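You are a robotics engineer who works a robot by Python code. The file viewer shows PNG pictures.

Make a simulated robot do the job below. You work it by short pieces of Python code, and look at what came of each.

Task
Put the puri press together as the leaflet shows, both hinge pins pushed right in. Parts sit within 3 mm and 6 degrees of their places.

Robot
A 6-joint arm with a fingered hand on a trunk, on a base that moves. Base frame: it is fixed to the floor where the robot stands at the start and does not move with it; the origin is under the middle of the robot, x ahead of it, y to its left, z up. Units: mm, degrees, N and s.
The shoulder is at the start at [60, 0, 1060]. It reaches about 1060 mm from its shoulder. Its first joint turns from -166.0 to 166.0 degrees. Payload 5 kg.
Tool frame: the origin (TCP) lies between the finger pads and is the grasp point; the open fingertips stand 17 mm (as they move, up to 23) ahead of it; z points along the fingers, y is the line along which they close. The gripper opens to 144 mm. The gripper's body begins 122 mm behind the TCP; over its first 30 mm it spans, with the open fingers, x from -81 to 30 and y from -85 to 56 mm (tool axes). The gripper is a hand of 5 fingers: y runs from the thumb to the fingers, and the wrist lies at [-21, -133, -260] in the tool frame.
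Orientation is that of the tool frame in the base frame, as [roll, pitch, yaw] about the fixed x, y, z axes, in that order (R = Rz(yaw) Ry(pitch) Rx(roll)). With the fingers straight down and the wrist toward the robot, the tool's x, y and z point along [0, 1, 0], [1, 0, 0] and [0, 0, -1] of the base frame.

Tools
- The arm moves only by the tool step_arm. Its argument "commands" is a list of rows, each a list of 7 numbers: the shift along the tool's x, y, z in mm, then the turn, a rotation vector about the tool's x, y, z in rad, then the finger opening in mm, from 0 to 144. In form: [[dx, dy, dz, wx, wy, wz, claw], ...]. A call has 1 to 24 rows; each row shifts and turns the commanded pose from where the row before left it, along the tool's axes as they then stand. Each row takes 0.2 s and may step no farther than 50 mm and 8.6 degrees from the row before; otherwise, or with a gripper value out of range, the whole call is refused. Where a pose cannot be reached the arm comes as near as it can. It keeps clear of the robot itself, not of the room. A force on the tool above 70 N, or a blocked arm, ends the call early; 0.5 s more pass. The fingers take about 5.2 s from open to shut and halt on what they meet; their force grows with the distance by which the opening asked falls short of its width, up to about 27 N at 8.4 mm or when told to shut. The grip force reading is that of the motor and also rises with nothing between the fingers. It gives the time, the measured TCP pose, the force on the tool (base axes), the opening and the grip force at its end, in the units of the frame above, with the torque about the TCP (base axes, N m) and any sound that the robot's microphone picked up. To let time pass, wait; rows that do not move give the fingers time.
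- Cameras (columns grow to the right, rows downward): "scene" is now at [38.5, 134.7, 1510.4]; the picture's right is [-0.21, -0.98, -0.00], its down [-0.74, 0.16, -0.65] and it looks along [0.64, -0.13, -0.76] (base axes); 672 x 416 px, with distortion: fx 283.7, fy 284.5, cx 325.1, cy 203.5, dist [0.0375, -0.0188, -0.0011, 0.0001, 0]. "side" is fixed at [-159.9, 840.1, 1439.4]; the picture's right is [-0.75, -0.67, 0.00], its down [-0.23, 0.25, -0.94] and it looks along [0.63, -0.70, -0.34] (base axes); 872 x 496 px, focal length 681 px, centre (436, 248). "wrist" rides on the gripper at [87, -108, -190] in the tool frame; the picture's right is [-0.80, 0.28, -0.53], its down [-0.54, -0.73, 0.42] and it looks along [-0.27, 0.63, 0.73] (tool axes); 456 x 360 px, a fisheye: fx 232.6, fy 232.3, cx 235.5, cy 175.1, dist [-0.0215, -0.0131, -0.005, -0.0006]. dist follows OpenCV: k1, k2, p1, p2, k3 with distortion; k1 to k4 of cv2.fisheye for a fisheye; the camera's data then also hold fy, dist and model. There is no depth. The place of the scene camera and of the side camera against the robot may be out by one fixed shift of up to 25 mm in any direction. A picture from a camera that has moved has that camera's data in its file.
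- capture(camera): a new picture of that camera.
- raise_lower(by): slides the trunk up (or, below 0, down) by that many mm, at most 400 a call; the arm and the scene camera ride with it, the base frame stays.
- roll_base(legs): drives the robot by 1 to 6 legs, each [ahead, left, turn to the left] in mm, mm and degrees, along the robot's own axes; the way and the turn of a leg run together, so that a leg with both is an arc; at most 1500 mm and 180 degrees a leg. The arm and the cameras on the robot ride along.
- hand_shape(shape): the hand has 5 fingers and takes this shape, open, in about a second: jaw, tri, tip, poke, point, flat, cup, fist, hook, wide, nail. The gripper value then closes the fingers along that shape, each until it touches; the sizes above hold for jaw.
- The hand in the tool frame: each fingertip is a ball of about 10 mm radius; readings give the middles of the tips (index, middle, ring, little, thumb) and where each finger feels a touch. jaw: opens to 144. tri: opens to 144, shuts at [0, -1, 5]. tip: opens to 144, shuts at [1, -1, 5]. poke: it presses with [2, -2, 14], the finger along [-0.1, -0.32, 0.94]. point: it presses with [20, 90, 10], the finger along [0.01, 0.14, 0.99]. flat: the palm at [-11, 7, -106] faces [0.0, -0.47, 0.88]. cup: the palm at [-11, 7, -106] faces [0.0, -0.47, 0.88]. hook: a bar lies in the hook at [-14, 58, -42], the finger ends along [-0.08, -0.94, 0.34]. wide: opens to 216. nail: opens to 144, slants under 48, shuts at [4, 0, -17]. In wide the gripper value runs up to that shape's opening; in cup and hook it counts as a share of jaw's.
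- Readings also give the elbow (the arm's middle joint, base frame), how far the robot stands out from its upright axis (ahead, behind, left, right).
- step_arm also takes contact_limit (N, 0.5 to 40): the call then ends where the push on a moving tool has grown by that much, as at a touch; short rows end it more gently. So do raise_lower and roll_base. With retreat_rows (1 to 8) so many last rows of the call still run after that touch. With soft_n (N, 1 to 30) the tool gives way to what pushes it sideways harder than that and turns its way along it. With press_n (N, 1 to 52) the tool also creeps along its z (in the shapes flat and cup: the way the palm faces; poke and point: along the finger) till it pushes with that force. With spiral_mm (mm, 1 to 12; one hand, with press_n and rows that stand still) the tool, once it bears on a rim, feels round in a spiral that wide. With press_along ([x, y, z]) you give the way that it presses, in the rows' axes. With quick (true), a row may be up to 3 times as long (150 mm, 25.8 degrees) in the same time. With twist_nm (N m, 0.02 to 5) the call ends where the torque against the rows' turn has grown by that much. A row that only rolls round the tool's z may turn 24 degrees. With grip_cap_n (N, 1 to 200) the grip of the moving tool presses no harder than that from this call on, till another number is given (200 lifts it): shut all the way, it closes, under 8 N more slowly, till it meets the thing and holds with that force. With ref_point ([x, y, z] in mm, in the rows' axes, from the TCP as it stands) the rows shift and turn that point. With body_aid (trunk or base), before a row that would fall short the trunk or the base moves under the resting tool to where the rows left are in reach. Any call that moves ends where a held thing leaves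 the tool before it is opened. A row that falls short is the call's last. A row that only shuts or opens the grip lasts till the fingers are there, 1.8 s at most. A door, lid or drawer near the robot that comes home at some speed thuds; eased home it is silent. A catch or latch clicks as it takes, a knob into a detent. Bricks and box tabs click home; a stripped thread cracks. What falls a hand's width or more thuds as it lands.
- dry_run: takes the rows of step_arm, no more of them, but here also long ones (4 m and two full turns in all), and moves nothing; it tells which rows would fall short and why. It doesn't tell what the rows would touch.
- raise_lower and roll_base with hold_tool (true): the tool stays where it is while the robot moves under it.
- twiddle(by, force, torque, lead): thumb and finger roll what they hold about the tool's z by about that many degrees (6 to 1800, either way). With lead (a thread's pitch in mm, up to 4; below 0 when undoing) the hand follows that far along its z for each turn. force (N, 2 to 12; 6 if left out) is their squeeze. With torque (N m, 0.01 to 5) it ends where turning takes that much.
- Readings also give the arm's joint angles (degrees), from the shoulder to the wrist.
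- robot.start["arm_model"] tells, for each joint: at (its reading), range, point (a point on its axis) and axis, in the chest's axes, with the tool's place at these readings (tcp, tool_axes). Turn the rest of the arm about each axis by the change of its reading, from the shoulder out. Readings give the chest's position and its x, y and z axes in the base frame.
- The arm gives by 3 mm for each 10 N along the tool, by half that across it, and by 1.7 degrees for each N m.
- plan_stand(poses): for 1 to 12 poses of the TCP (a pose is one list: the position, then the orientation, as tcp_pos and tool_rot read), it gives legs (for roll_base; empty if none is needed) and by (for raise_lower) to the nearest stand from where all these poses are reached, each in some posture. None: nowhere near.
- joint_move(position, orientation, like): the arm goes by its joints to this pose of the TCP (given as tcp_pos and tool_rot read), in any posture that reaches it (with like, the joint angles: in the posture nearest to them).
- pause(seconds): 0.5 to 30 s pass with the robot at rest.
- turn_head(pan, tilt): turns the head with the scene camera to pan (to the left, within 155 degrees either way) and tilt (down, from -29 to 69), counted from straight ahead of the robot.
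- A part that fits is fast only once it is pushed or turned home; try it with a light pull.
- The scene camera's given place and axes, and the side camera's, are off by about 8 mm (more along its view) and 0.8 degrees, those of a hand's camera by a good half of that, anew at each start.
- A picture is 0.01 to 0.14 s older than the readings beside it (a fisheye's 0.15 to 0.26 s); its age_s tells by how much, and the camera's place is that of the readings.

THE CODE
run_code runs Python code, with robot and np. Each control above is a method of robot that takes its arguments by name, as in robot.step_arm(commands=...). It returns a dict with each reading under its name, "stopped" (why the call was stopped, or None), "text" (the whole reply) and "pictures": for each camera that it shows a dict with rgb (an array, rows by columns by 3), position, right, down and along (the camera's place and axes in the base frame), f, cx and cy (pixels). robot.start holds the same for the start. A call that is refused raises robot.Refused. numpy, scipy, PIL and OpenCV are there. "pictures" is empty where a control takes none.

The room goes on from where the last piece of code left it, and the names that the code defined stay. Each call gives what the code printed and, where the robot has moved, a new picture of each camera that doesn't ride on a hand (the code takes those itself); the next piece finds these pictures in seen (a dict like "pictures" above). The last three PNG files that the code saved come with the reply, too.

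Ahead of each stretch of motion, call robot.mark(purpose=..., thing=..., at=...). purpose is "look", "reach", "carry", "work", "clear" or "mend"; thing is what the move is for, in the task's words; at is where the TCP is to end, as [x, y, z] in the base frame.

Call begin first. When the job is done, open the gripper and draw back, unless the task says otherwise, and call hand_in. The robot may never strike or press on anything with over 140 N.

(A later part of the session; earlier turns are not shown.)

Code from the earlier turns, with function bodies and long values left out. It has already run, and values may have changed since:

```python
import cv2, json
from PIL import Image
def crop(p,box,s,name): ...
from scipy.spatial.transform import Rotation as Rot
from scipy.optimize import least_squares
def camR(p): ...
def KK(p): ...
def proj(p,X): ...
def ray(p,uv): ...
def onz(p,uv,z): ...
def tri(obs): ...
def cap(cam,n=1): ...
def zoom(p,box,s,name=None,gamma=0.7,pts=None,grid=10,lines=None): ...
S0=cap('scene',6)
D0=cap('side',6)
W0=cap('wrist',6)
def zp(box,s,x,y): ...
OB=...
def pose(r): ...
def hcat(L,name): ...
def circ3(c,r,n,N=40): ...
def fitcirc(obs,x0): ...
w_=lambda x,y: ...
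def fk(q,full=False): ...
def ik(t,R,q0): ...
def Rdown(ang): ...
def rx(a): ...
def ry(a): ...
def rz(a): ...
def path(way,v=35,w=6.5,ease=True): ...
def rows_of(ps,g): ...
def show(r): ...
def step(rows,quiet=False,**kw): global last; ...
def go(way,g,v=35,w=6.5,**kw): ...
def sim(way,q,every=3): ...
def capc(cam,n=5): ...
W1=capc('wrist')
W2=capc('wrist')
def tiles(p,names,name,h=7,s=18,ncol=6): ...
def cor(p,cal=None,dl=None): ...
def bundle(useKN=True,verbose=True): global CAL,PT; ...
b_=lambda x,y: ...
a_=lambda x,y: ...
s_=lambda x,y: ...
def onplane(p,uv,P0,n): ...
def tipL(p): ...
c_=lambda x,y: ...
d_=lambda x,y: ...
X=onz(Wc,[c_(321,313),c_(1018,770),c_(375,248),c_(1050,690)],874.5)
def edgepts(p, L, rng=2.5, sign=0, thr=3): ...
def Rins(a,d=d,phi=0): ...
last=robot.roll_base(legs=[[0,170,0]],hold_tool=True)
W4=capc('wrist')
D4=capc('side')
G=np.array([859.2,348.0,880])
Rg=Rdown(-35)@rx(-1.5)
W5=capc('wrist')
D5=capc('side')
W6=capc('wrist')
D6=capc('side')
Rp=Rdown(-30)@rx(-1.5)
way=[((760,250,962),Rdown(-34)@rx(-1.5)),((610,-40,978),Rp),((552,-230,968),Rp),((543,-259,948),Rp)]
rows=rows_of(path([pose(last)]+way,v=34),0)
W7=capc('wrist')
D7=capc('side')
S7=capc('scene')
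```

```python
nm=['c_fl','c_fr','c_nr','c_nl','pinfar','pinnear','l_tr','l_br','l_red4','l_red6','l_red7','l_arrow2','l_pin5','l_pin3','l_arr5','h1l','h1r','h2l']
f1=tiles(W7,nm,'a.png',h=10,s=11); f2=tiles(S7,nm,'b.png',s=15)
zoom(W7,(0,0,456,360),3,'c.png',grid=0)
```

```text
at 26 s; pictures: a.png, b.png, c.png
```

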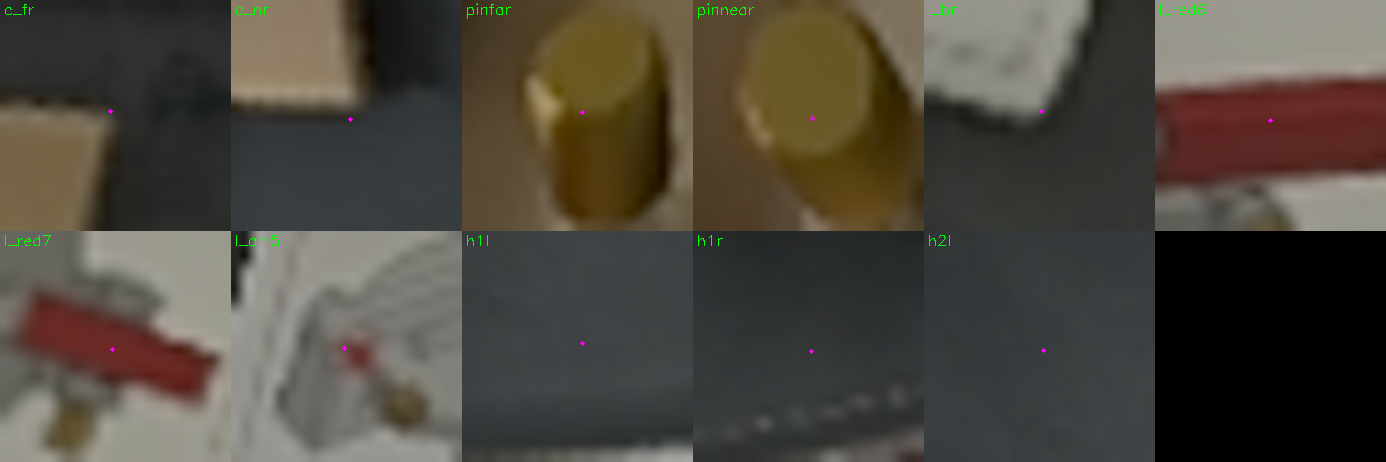

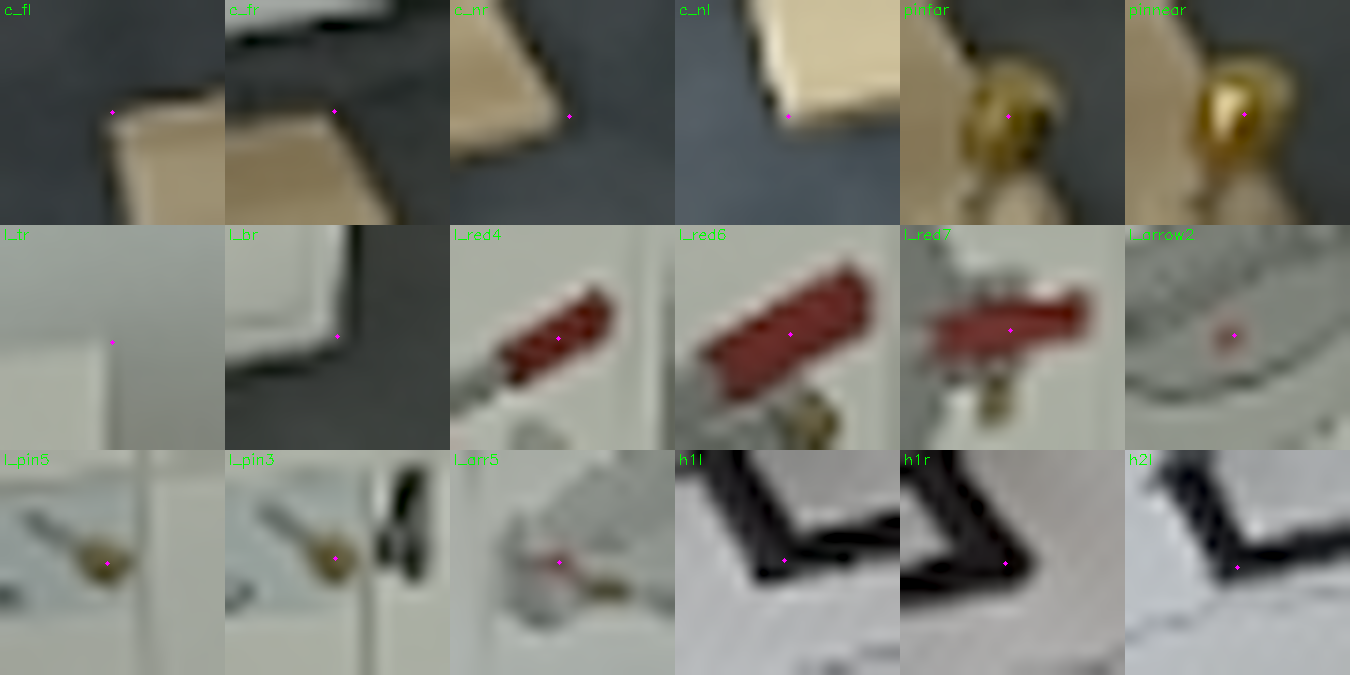

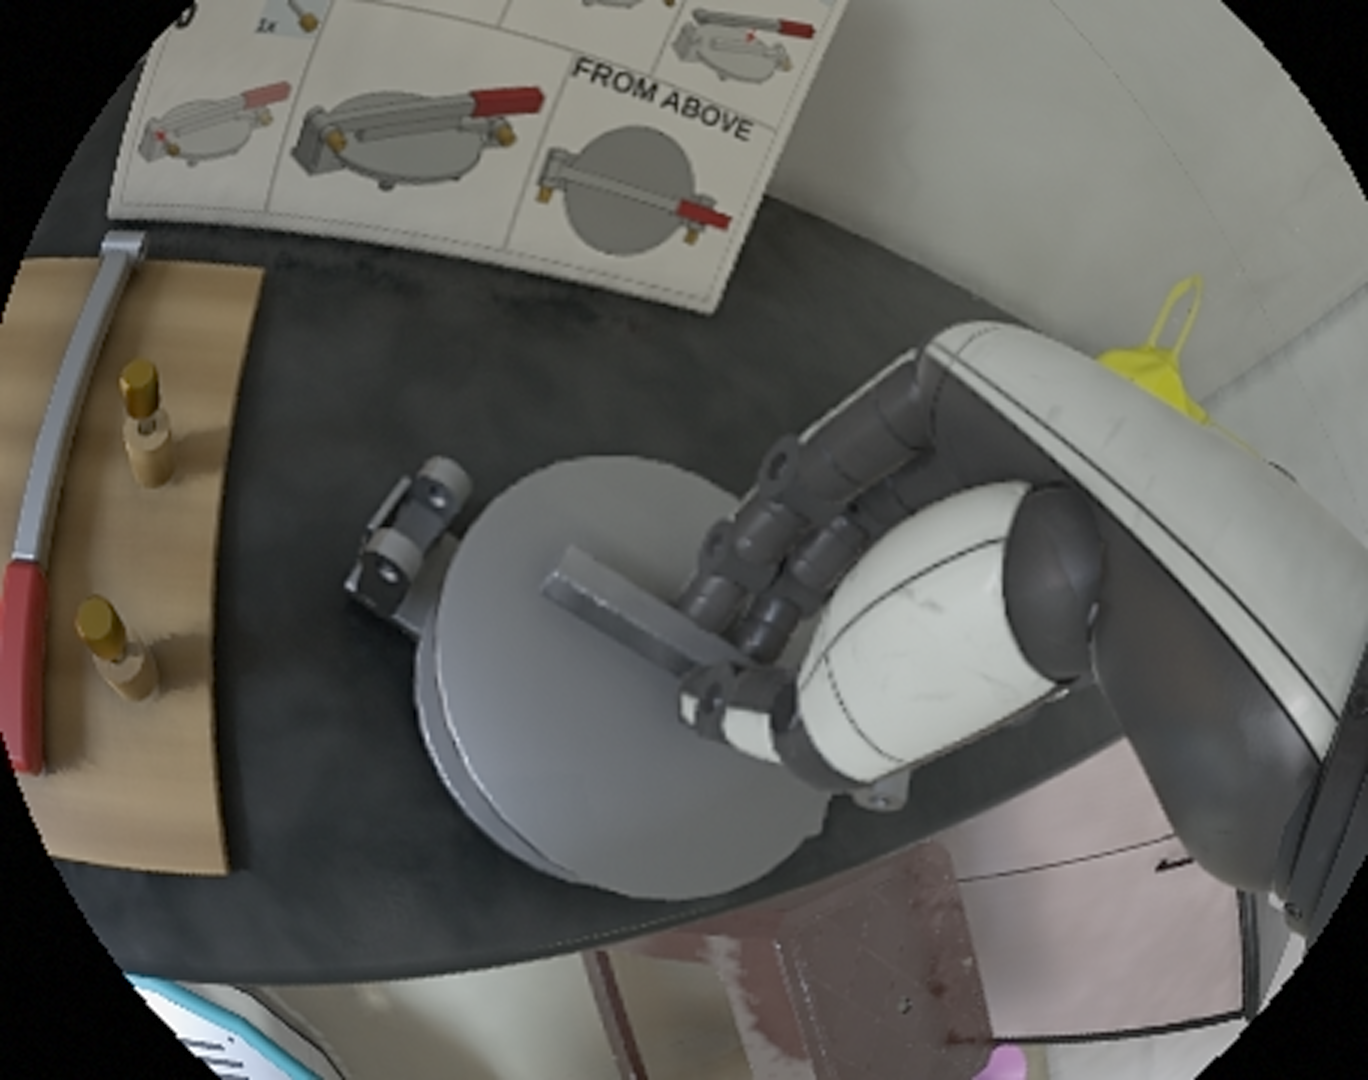

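```python
for n,xy in {'c_fr':(114,112),'c_nr':(362,106),'pinfar':(598,119),'pinnear':(828,120),'l_red7':(117,351),'l_arr5':(358,355)}.items(): OB[n].append((W7,f1(n,*xy)))
for n,xy in {'l_red6':(507.5,101),'l_red4':(797,30.5),'l_pin5':(308.5,21.5)}.items(): OB[n].append((W7,zp((0,0),3,*xy)))
for n,xy in {'c_fl':(106,116),'c_fr':(331,113),'pinfar':(1010,118),'pinnear':(1243,115),'l_tr':(107,340),'l_br':(336,345),'l_red4':(556,338),'l_red6':(788,335),'l_red7':(1008,325),'l_arrow2':(1228,338),'l_pin5':(104,564),'l_pin3':(332,562),'l_arr5':(558,566),'h1l':(778,562),'h1r':(1006,562),'h2l':(1231,566)}.items(): OB[n].append((S7,f2(n,*xy)))
OB['c_nr']=[o for o in OB['c_nr'] if not any(o[0] is q for q in(W0,W1,S0))]
bundle()
hcat([zoom(W7,(108,145,163,215),14,gamma=.6,grid=5),zoom(W7,(265,245,310,290),14,gamma=.7,grid=5)],'a.png')
hcat([zoom(D7,(565,250,602,302),18,gamma=.7,grid=5),zoom(S7,(497,167,532,207),20,gamma=.7,grid=5)],'b.png')
zoom(W7,(90,20,255,95),9,'c.png',grid=0,gamma=.8)
```

```text
cost 42.322547551097124 295
scene [ 0.66 -6.14  3.81 -1.31 -0.51 -0.57] [2.46 2.06 2.41 0.12 0.12 0.09]
side [-13.64  -4.74  -0.94  -0.18  -0.01  -0.27] [3.03 2.56 3.   0.1  0.12 0.09]
wrist [-5.5   3.13 -3.34 -0.45 -0.52  0.38] [1.12 1.14 2.05 0.1  0.09 0.07]
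scene [-0.01  0.03  0.01 -0.02 -0.01 -0.01]
side [-0. -0.  0. -0. -0. -0.]
wrist [ 0.06 -0.11  0.08  0.01  0.01  0.02]
wrist [ 0.25  0.35  0.22 -0.08  0.05 -0.02]
wrist [-0.19 -0.06  0.05  0.02 -0.05  0.01]
scene [ 0.02 -0.02 -0.01  0.01  0.01  0.01]
wrist [-0.07 -0.03 -0.47  0.02 -0.02 -0.01]
c_fl [744.58 263.47 859.48] [[-0.0, -0.3], [-0.4, 0.3], [0.2, -0.2], [-0.1, 0.3], [0.2, 0.1], [0.1, -0.1]]
c_fr [760.12 -75.46 859.51] [[0.0, 0.2], [-0.3, -0.2], [0.1, -0.2], [-0.2, 0.2], [0.2, 0.3], [-0.0, -0.1]]
c_nr [472.66 -89.2  859.23] [[-0.1, -0.3], [-0.3, 0.0], [0.0, 0.1]]
c_nl [455.92 249.51 859.02] [[0.0, 0.0], [0.0, -0.1], [-0.2, -0.2]]
pinfar [635.25 -46.2  914.96] [[0.3, 0.0], [0.2, 0.1], [0.0, -0.1], [0.1, 0.0], [0.0, 0.0], [-0.1, -0.1], [-0.2, 0.0]]
pinnear [545.57 -50.63 915.14] [[0.0, 0.0], [0.2, -0.1], [-0.0, 0.2], [0.1, -0.1], [-0.2, 0.0], [-0.1, -0.0], [-0.1, 0.1]]
l_tr [ 967.16 -367.6  1113.62] [[-0.2, -0.2], [0.1, -0.0], [0.2, -0.1], [-0.1, 0.0], [0.1, 0.2]]
l_tl [ 943.59   52.5  1114.1 ] [[-0.1, 0.4], [0.7, 0.0], [-0.1, -0.5]]
l_br [ 814.21 -372.71  854.57] [[-0.5, 0.1], [0.3, 0.1], [0.2, 0.0], [-0.1, -0.5]]
l_red4 [ 921.12 -340.5  1039.69] [[0.2, 0.1], [-0.2, -0.1], [-0.1, 0.2], [-0.0, -0.0], [-0.1, 0.2], [0.2, -0.2], [-0.1, 0.1]]
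l_red6 [ 853.8  -182.82  939.21] [[0.1, -0.1], [0.1, 0.3], [-0.0, 0.1], [0.1, -0.1], [-0.1, -0.1], [-0.0, 0.0]]
l_red7 [ 844.5  -334.13  910.33] [[-0.2, -0.2], [-0.1, -0.4], [-0.1, 0.2], [0.0, 0.1], [-0.0, 0.3]]
l_arrow2 [ 897.39 -113.21 1021.65] [[-0.1, 0.0], [-0.0, 0.1], [-0.1, -0.1], [0.1, -0.0], [0.2, -0.1]]
l_pin5 [858.56 -51.01 960.19] [[-0.0, -0.1], [-0.0, -0.1], [-0.1, 0.2], [0.1, -0.0], [-0.1, 0.1], [-0.0, 0.0]]
l_pin3 [ 933.75 -248.22 1073.91] [[0.1, 0.0], [-0.1, 0.0], [-0.2, -0.0], [0.1, 0.1], [0.0, -0.2]]
l_arr5 [818.6   19.88 897.48] [[0.2, -0.2], [-0.1, 0.1], [-0.1, 0.1], [0.2, 0.2], [-0.3, -0.1], [-0.1, -0.1]]
h1l [ 427.03 -156.65  736.76] [[-0.1, 0.1], [-0.0, 0.0], [0.1, -0.1], [0.2, -0.1]]
h1r [ 433.17 -273.86  736.99] [[0.0, -0.0], [0.1, 0.0], [-0.0, -0.2], [-0.2, 0.1]]
h2l [ 427.48 -156.83  526.33] [[0.0, -0.0], [-0.3, -0.1], [-0.3, 0.3], [0.2, 0.1]]
h2r [ 433.08 -273.66  527.32] [[0.1, 0.1], [0.1, 0.1], [0.1, -0.3]]
h3l [ 426.99 -156.77  303.18] [[-0.0, -0.0], [-0.0, -0.0]]
h3r [ 433.18 -273.25  301.14] [[0.0, 0.1], [0.3, 0.0]]
wrist [-0.9  -0.22]
wrist [-1.38 -0.23]
wrist [-1.19 -1.25]
wrist [-0.4  -1.65]
scene [-0.09 -0.58]
side [-0.38  0.1 ]
side [ 0.55 -0.2 ]
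[(980, 770, 3), (630, 630, 3)]
[(936, 666, 3), (800, 700, 3)]
at 26 s; pictures: a.png, b.png, c.png
```

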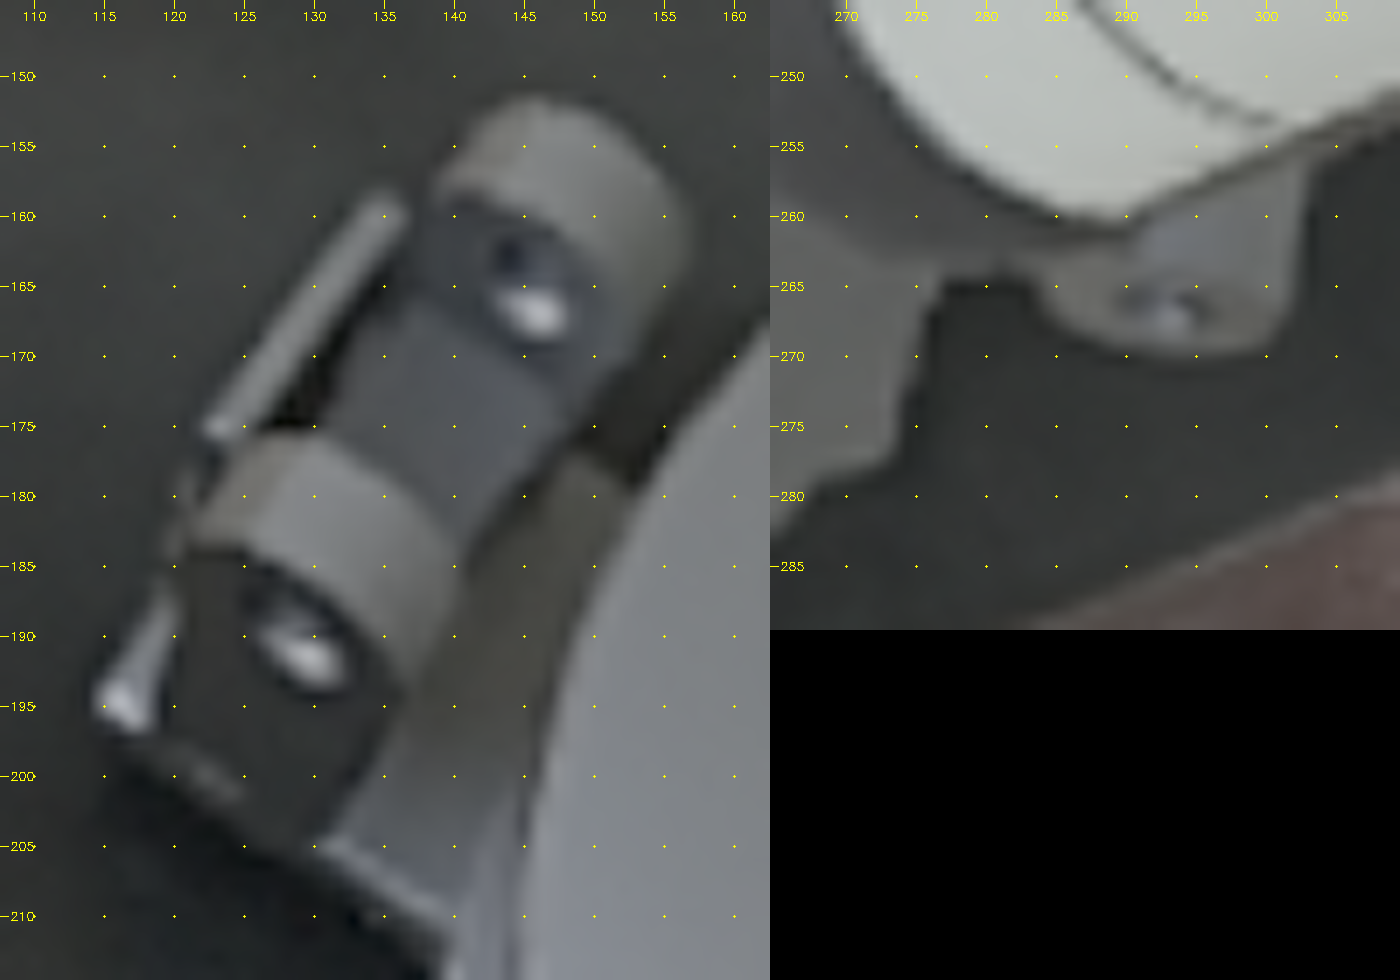

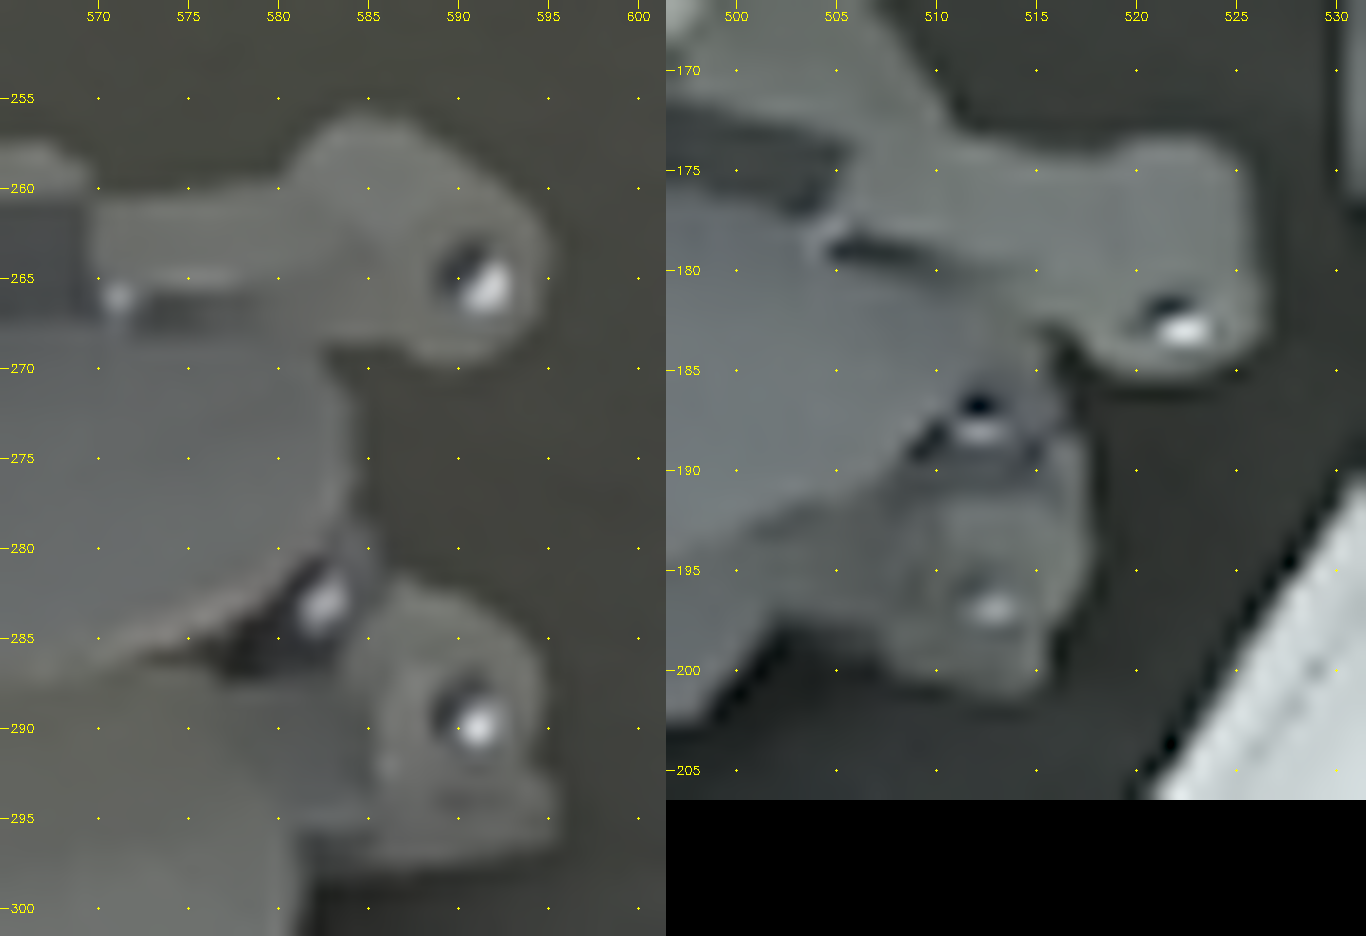

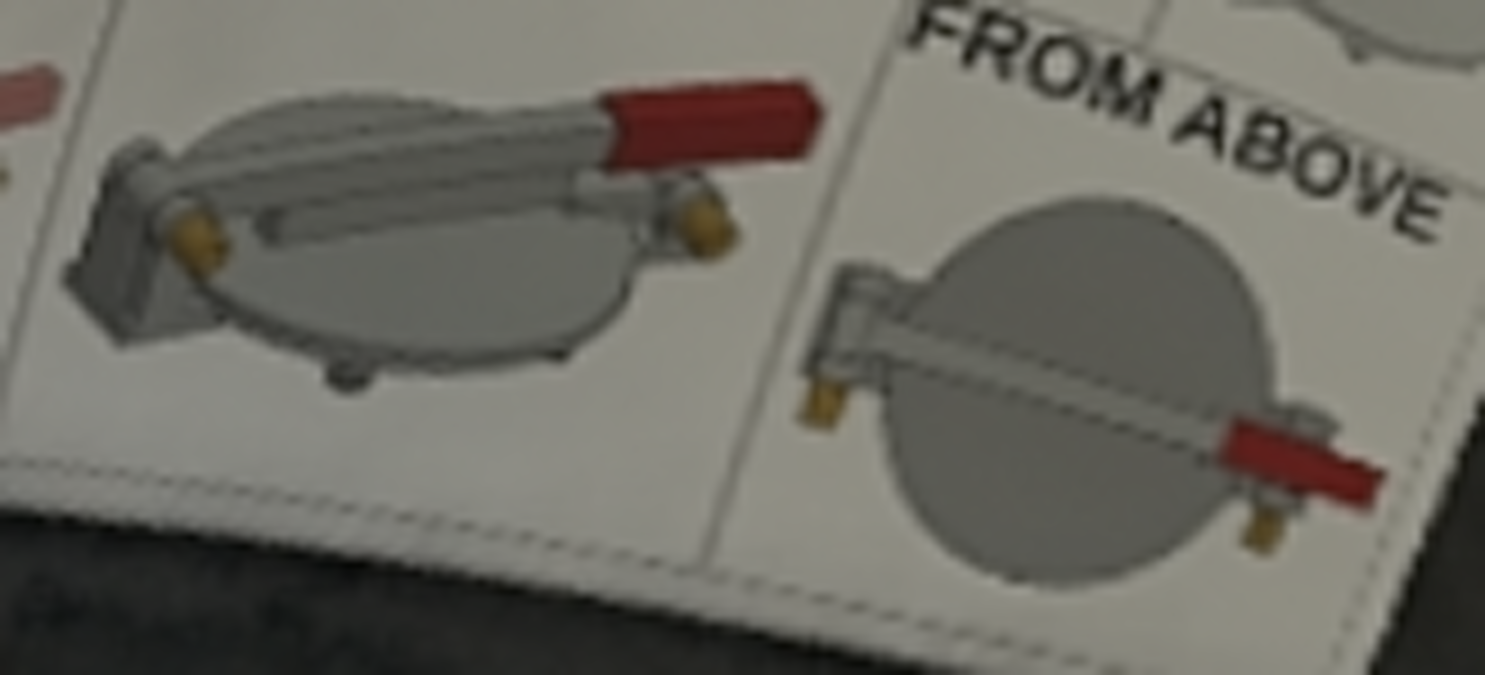

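```python
from scipy.ndimage import map_coordinates
from scipy.spatial import ConvexHull
TT=np.linspace(0,2*np.pi,48,endpoint=False); TT2=np.linspace(0,2*np.pi,24,endpoint=False)
def cylz(r,z0,z1,c=(0,0),ch=0.8,T=TT):
    return np.vstack([np.c_[c[0]+rr*np.cos(T),c[1]+rr*np.sin(T),np.full(len(T),z)] for rr,z in((r-ch,z0),(r,z0+ch),(r,z1-ch),(r-ch,z1))])
def cyly(r,y0,y1,x,z):
    return np.vstack([np.c_[x+r*np.cos(TT2),np.full(24,y),z+r*np.sin(TT2)] for y in(y0,y1)])
def box(x0,x1,y0,y1,z0,z1): return np.array([[x,y,z] for x in(x0,x1) for y in(y0,y1) for z in(z0,z1)],float)
def T6(v): return np.array(v[:3],float),Rot.from_euler('xyz',v[3:6],degrees=True).as_matrix()
def ap(v,V): t,R=T6(v); return np.array(V,float)@R.T+t
def m_base(m):
    o=[cylz(m['Rb'],-m['tb'],0)]
    for x,h in((m['Lt'],m['ht']),(-m['Ls'],m['hs'])):
        for s in(1,-1):
            o.append(cyly(m['rl'],s*m['gi'],s*m['go'],x,h)); o.append(box(x-m['wl'],x+m['wl'],s*m['gi'],s*m['go'],-3,h))
    o.append(box(-m['Ls']-m['e1'],m['Lt']+m['e2'],-m['gt'],m['gt'],-m['tb'],-m['zt']))
    o.append(box(m['Lt']+m['w0'],m['Lt']+m['w1'],-m['gw'],m['gw'],-3,m['hw'])); o.append(box(m['Lt']-8,m['Lt']+8,-13,13,-3,m['ht']-9))
    return o
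def m_plate(m):
    return [np.vstack([cylz(m['Rp'],0,m['tp']),cylz(40,0,6.8,T=TT2)[-24:]]),cyly(m['re'],-m['we'],m['we'],-m['Le'],m['he']),box(-m['Le'],-56,-11,11,5,11.5),box(-56,56,-6.3,6.3,0,22)]
M=dict(Rb=85,tb=7,Lt=103,Ls=103,ht=33,hs=9,rl=10,gi=13.5,go=23.5,wl=8.5,e1=11,e2=13,gt=23.5,zt=2,w0=10,w1=13,gw=14,hw=27,Rp=85,tp=4,re=9,we=12.5,Le=103,he=9,b_wrist=0.1,b_side=0.1,b_scene=0.1)
class Vw:
    def __init__(s,p,c):
        s.p=p; s.q=cor(p); z=np.array(c,float)-s.q['position']; z/=np.linalg.norm(z); x=np.cross(s.q['down'],z); x/=np.linalg.norm(x); s.R=np.stack([x,np.cross(z,x),z],1); s.f=p['f']
    def P(s,X): c=(X-s.q['position'])@s.R; return s.f*c[:,:2]/c[:,2:]
    def U(s,uv): c=ray(s.q,uv)@s.R; return s.f*c[:,:2]/c[:,2:]
    def toimg(s,a): return proj(s.q,s.q['position']+np.c_[a/s.f,np.ones(len(a))]@s.R.T*300)
def sdist(v,prims,a,idx=False):
    o=[]
    for V in prims:
        E=ConvexHull(v.P(V)).equations; o.append((a@E[:,:2].T+E[:,2]).max(1))
    return np.min(o,0)
def sil(v,prims,sp=1.0,use=None):
    A=[];N=[]
    for k,V in enumerate(prims):
        if use is not None and k not in use: continue
        b=v.P(V); b=b[ConvexHull(b).vertices]; b=np.vstack([b,b[:1]]); l=np.r_[0,np.cumsum(np.linalg.norm(np.diff(b,axis=0),axis=1))]; u=np.arange(0,l[-1],sp)
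        a=np.c_[np.interp(u,l,b[:,0]),np.interp(u,l,b[:,1])]; i=np.searchsorted(l,u,'right')-1; t=np.diff(b,axis=0)[i]; t/=np.linalg.norm(t,axis=1)[:,None]
        A.append(a); N.append(np.c_[t[:,1],-t[:,0]])
    A=np.vstack(A); N=np.vstack(N); k=sdist(v,prims,A+1.5*N)>1.2
    return A[k],N[k]
def findedges(v,prims,mask=None,rng=2.0,thr=6,sign=-1,use=None,chan=None,sp=1.0):
    A,N=sil(v,prims,sp,use=use); a=v.toimg(A); n=v.toimg(A+N)-a; n/=np.linalg.norm(n,axis=1)[:,None]
    g=v.p['rgbf'].mean(2) if chan is None else v.p['rgbf']@np.array(chan,np.float32); s=np.arange(-rng,rng+.01,.1)
    q=a[:,None]+s[None,:,None]*n[:,None]; val=map_coordinates(g,[q[...,1],q[...,0]],order=3,prefilter=False); dv=np.gradient(val,.1,axis=1); dv=np.abs(dv) if sign==0 else sign*dv
    i=dv.argmax(1); k=(dv.max(1)>thr)&(i>0)&(i<len(s)-1); e=q[np.arange(len(i)),i][k]
    for poly in (mask or []):
        e=e[[cv2.pointPolygonTest(np.array(poly,np.float32),(float(x),float(y)),False)<0 for x,y in e]]
    return e
def rect(x0,y0,x1,y1): return [(x0,y0),(x1,y0),(x1,y1),(x0,y1)]
PO={'base':np.array([545.5,-253,873,0,0,60.]),'p7':np.array([542.5,-251.5,925,0,0,60.]),'p0':np.array([835,291,852.5,0,0,56.]),'p3':np.array([863,354,852.5,0,0,55.])}
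MOD={'base':m_base,'p7':m_plate,'p0':m_plate,'p3':m_plate}
def prims(objs,po=None,m=None): return [ap((po or PO)[o],V) for o in objs for V in MOD[o](m or M)]
def fit(views,fp,fm,pts=(),iters=3,rng=(2.5,1.8,1.5),prior=None,wpt=3):
    keys=[(o,i) for o,ii in fp.items() for i in ii]; m0=dict(M)
    def un(x):
        po={k:v.copy() for k,v in PO.items()}; m=dict(M)
        for (o,i),a in zip(keys,x): po[o][i]=a
        for k,a in zip(fm,x[len(keys):]): m[k]=a
        return po,m
    for it in range(iters):
        for w in views:
            w['v']=Vw(w['p'],PO[w['o'][0]][:3]); w['e']=findedges(w['v'],prims(w['o']),w.get('mask'),rng[min(it,len(rng)-1)],**w.get('kw',{})); w['a']=w['v'].U(w['e'])
        cq=[cor(p) for p,uv,o,fn in pts]
        def f(x):
            po,m=un(x); r=[sdist(w['v'],prims(w['o'],po,m),w['a'])-m['b_'+w['p']['cam']] for w in views]
            r+=[wpt*(proj(q,ap(po[o],fn(m)))[0]-uv) for q,(p,uv,o,fn) in zip(cq,pts)]
            r.append([(m[k]-m0[k])*(3 if k.startswith('b_') else .3) for k in fm])
            if prior: r.append(prior(po,m))
            return np.concatenate(r)
        x0=np.array([PO[o][i] for o,i in keys]+[M[k] for k in fm],float)
        s=least_squares(lambda d_:f(x0+d_-1),np.ones(len(x0)),loss='cauchy',f_scale=.6,diff_step=1e-3,max_nfev=12)
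        po,m=un(x0+s.x-1); PO.update(po); M.update(m)
    sd=np.sqrt(np.diag(np.linalg.pinv(s.jac.T@s.jac)))*.4
    for o in fp: print(o,PO[o],'sd',np.array([sd[j] for j,k in enumerate(keys) if k[0]==o]))
    print({k:round(float(M[k]),2) for k in fm})
    for w in views:
        r=sdist(w['v'],prims(w['o']),w['a'])-M['b_'+w['p']['cam']]; print(w['p']['cam'],len(r),round(float(np.median(np.abs(r))),2),end='; ')
    print([np.round(proj(cor(p),ap(PO[o],fn(M)))[0]-uv,1).tolist() for p,uv,o,fn in pts])
def ov(w,box_,s,gamma=.6,extra=None):
    v=Vw(w['p'],PO[w['o'][0]][:3]); A,N=sil(v,prims(w['o']),.5)
    return zoom(w['p'],box_,s,gamma=gamma,grid=0,pts=w.get('e'),lines=[[a,a] for a in v.toimg(A)]+(extra or []))
handW=[(224,200),(236,168),(256,140),(330,100),(400,200),(303,257),(289,263),(277,266),(262,260),(224,245)]
V0=[dict(p=W0,o=['base']),dict(p=S0,o=['base']),dict(p=D0,o=['base'],mask=[rect(470,298,486,330),rect(525,313,538,322),rect(564,310,576,320)]),
 dict(p=W7,o=['base','p7'],mask=[handW]),dict(p=D7,o=['base','p7'],mask=[rect(470,298,486,330),rect(525,313,538,322),rect(564,310,576,320),rect(530,240,561,262)]),dict(p=S7,o=['base','p7'],mask=[rect(477,140,505,163)]),
 dict(p=W1,o=['p0'],mask=[rect(50,57,75,70)]),dict(p=W2,o=['p0'],mask=[rect(219,238,250,270)]),dict(p=D0,o=['p0'],mask=[rect(170,360,186,385)]),dict(p=W0,o=['p0']),dict(p=S0,o=['p0']),
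 dict(p=W4,o=['p3'],mask=[rect(221,230,280,270),rect(224,180,260,205)]),dict(p=W5,o=['p3'],mask=[handW,rect(215,290,320,330)]),dict(p=D4,o=['p3'],mask=[[(130,330),(160,338),(198,382),(130,400)],rect(215,300,236,339)])]
a_=lambda x,y:zp((108,145),14,x,y); b_=lambda x,y:zp((265,245),14,x-770,y); d_=lambda x,y:zp((565,250),18,x,y); s_=lambda x,y:zp((497,167),20,x-666,y)
hTN=lambda m:(m['Lt'],m['go'],m['ht']); hTF=lambda m:(m['Lt'],-m['gi'],m['ht']); hSN=lambda m:(-m['Ls'],m['go'],m['hs']); hSF=lambda m:(-m['Ls'],-m['gi'],m['hs']); hE=lambda m:(-m['Le'],m['we'],m['he'])
PTS=[(W7,a_(296,641),'base',hTN),(W7,a_(530,290),'base',hTF),(W7,b_(1163,309),'p7',hE),(D7,d_(477,277),'p7',hE),(D7,d_(469,713),'base',hSN),(S7,s_(1177,320),'p7',hE),(S7,s_(989,601),'base',hSN),(S7,s_(980,417),'base',hSF)]
import time; tt=time.time()
fit(V0,{'base':[0,1,2,5],'p7':range(6),'p0':[0,1,2,5],'p3':[0,1,2,5]},list(M),PTS,prior=lambda po,m:[3*(po['p0'][2]-po['p3'][2])])
print(time.time()-tt)
Image.fromarray(ov(V0[3],(105,140,310,310),7)).save('a.png')
hcat([ov(V0[4],(475,245,605,325),7),ov(V0[5],(425,145,535,215),7)],'b.png')
```

```text
base [ 547.59 -253.9   873.38    0.      0.     59.6 ] sd [0.1  0.11 0.18 0.07]
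p7 [ 543.28 -250.69  926.49   -0.17    0.18   58.87] sd [0.06 0.11 0.16 0.14 0.13 0.12]
p0 [835.85 292.29 854.66   0.     0.    56.22] sd [0.06 0.05 0.12 0.08]
p3 [863.06 355.98 853.41   0.     0.    56.37] sd [0.04 0.06 0.13 0.19]
{'Rb': 84.42, 'tb': 7.7, 'Lt': 103.89, 'Ls': 104.52, 'ht': 32.33, 'hs': 8.14, 'rl': 10.7, 'gi': 12.73, 'go': 23.6, 'wl': 9.22, 'e1': 14.07, 'e2': 14.79, 'gt': 24.39, 'zt': 4.91, 'w0': 12.47, 'w1': 14.53, 'gw': 13.77, 'hw': 32.97, 'Rp': 85.52, 'tp': 1.33, 're': 10.86, 'we': 12.14, 'Le': 104.24, 'he': 6.94, 'b_wrist': -0.27, 'b_side': -0.1, 'b_scene': -0.21}
wrist 293 0.27; scene 217 0.16; side 227 0.17; wrist 467 0.17; side 250 0.2; scene 182 0.2; wrist 173 0.23; wrist 432 0.14; side 220 0.41; wrist 101 0.2; scene 132 0.21; wrist 413 0.17; wrist 305 0.24; side 119 0.82; [[-0.8, -0.7], [-0.9, -0.1], [-0.1, 0.1], [-0.3, -0.3], [-0.3, -0.3], [-0.1, -0.4], [0.1, -0.7], [-0.2, -0.2]]
14.892310857772827
[(560, 910, 3), (490, 770, 3)]
at 26 s; pictures: a.png, b.png
```

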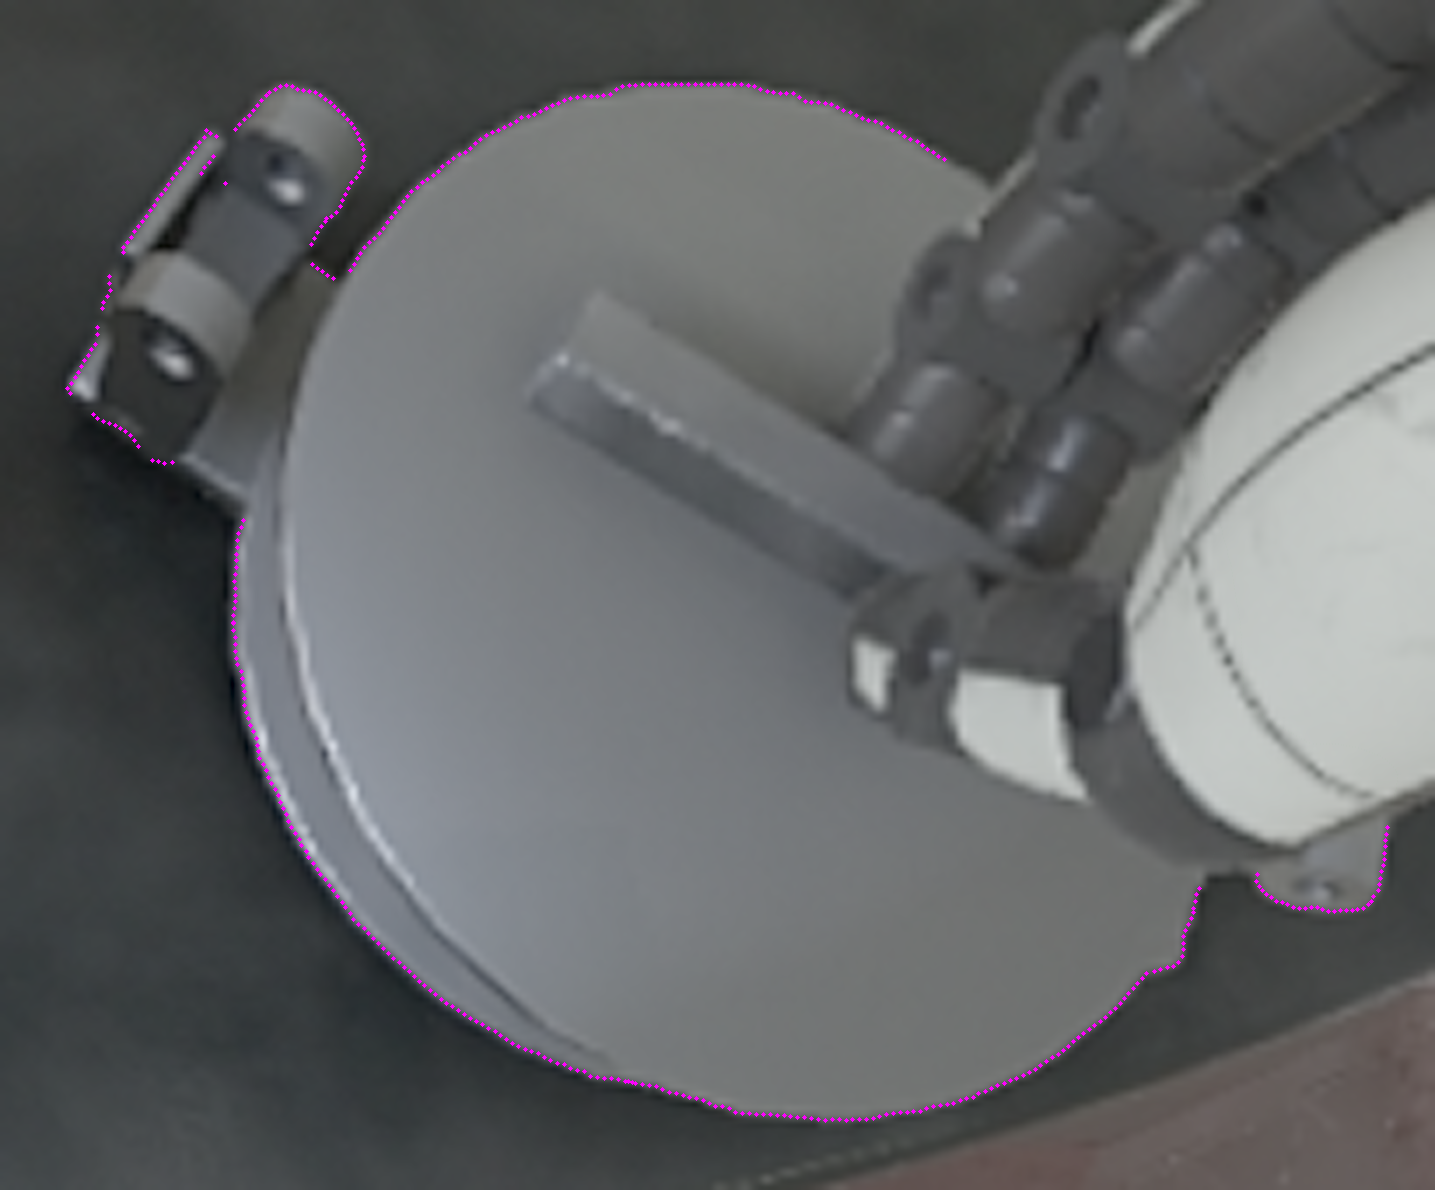

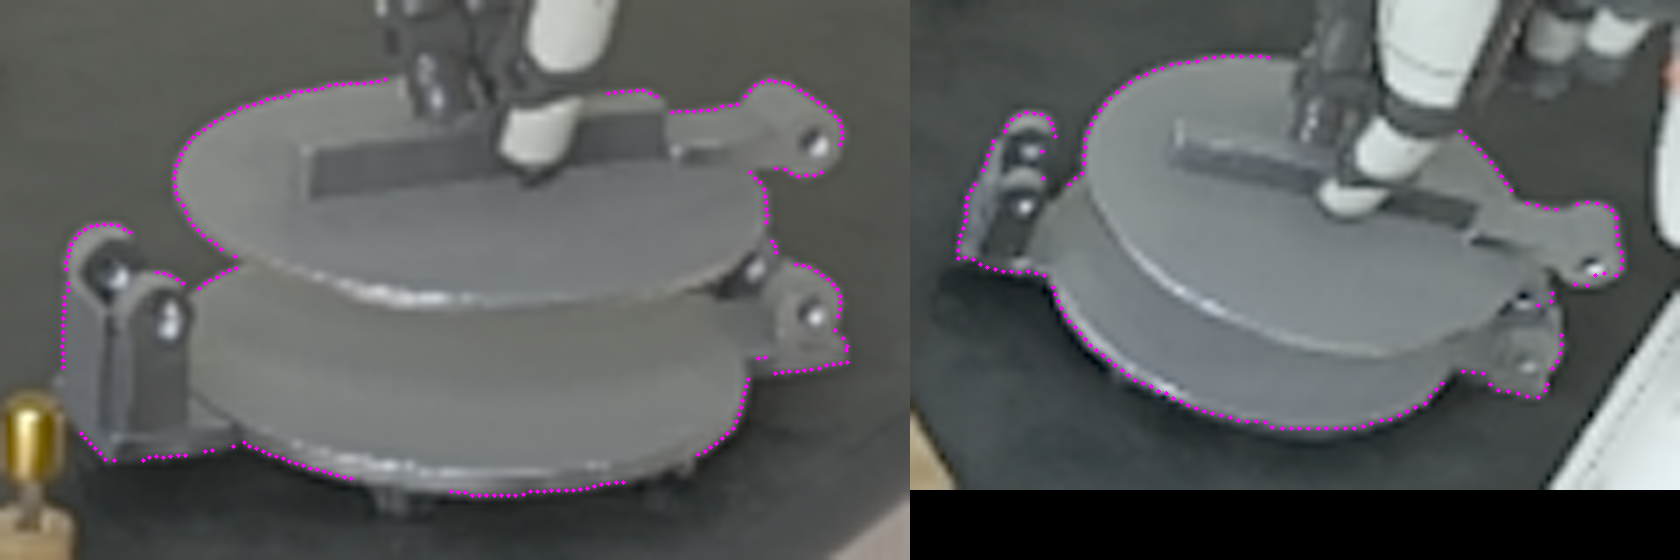

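```python
def moveobj(cur,tgt):
    t,R=pose(last); tc,Rc=T6(cur); tg,Rt=T6(tgt); A=Rt@Rc.T; return (tg+A@(t-tc),A@R)
b=PO['base']
w1=moveobj(PO['p7'],b+[0,0,38,0,0,0]); w2=moveobj(PO['p7'],b+[0,0,25,0,0,0]); print(w2[0],Rot.from_matrix(w2[1]).as_euler('xyz',degrees=True))
go([w1,w2],0,v=12)
W8=capc('wrist'); D8=capc('side'); S8=capc('scene'); W8['dl']=W7['dl']; S8['dl']=S7['dl']
def carried(po,pa,pb):
    (ta,Ra),(tb,Rb)=pa['tcp'],pb['tcp']; t,R=T6(po); A=Rb@Ra.T; return np.r_[tb+A@(t-ta),Rot.from_matrix(A@R).as_euler('xyz',degrees=True)]
PO['p8']=carried(PO['p7'],W7,W8); MOD['p8']=m_plate; print('pred',PO['p8'])
dm=[rect(470,298,486,330),rect(525,313,538,322),rect(564,310,576,320)]
V8=[dict(p=W8,o=['base','p8'],mask=[handW]),dict(p=D8,o=['base','p8'],mask=dm+[rect(528,240,561,274)]),dict(p=S8,o=['base','p8'],mask=[rect(474,140,502,170)])]
fit(V8,{'p8':range(6),'base':[0,1,2,5]},[],rng=(2,1.5))
Image.fromarray(ov(V8[0],(100,125,315,310),6)).save('a.png')
hcat([zoom(W8,(260,245,310,295),11,gamma=.7,grid=5),zoom(D8,(565,260,602,302),14,gamma=.7,grid=5),zoom(S8,(497,172,532,207),15,gamma=.7,grid=5)],'b.png')
```

```text
[ 543.91 -260.45  920.96] [178.97   0.32  60.43]
{'stopped': None, 'time': 28.5, 'tcp_pos': [544.3, -260.7, 919.8], 'tool_rot': [178.7, -0.3, 60.1], 'ft_force': [-0.2, -0.6, -5.7], 'moment': [-0.01, 0.03, 0.0], 'grip_width': 8.5, 'grip_force': 26.3, 'fingertips': [[13.0, 14.7, 4.9], [-13.3, 13.0, 6.3], [-35.1, -6.1, -93.1], [-52.2, -8.0, -100.1], [0.8, -16.1, 3.1]], 'joint angles': [47.3, 20.1, 0.0, 104.5, 25.2, 24.7, -49.7]}
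{'touch': [[13.0, 6.8, 5.7], [-12.8, 6.0, 5.3], None, None, [-0.4, -8.4, 3.7]], "joints allow a turn about the tool's z of": [0.0, -100.0]}
pred [ 548.23 -254.01  897.3    -0.26   -0.62   59.27]
p8 [ 548.59 -250.68  899.88    0.37   -1.41   58.06] sd [0.08 0.14 0.14 0.19 0.14 0.1 ]
base [ 547.1  -251.63  875.17    0.      0.     59.33] sd [0.07 0.04 0.12 0.05]
{}
wrist 476 0.2; side 185 0.48; scene 160 0.24; []
[(550, 550, 3), (588, 518, 3), (525, 525, 3)]
at 28 s; pictures: scene, side, a.png, b.png
```

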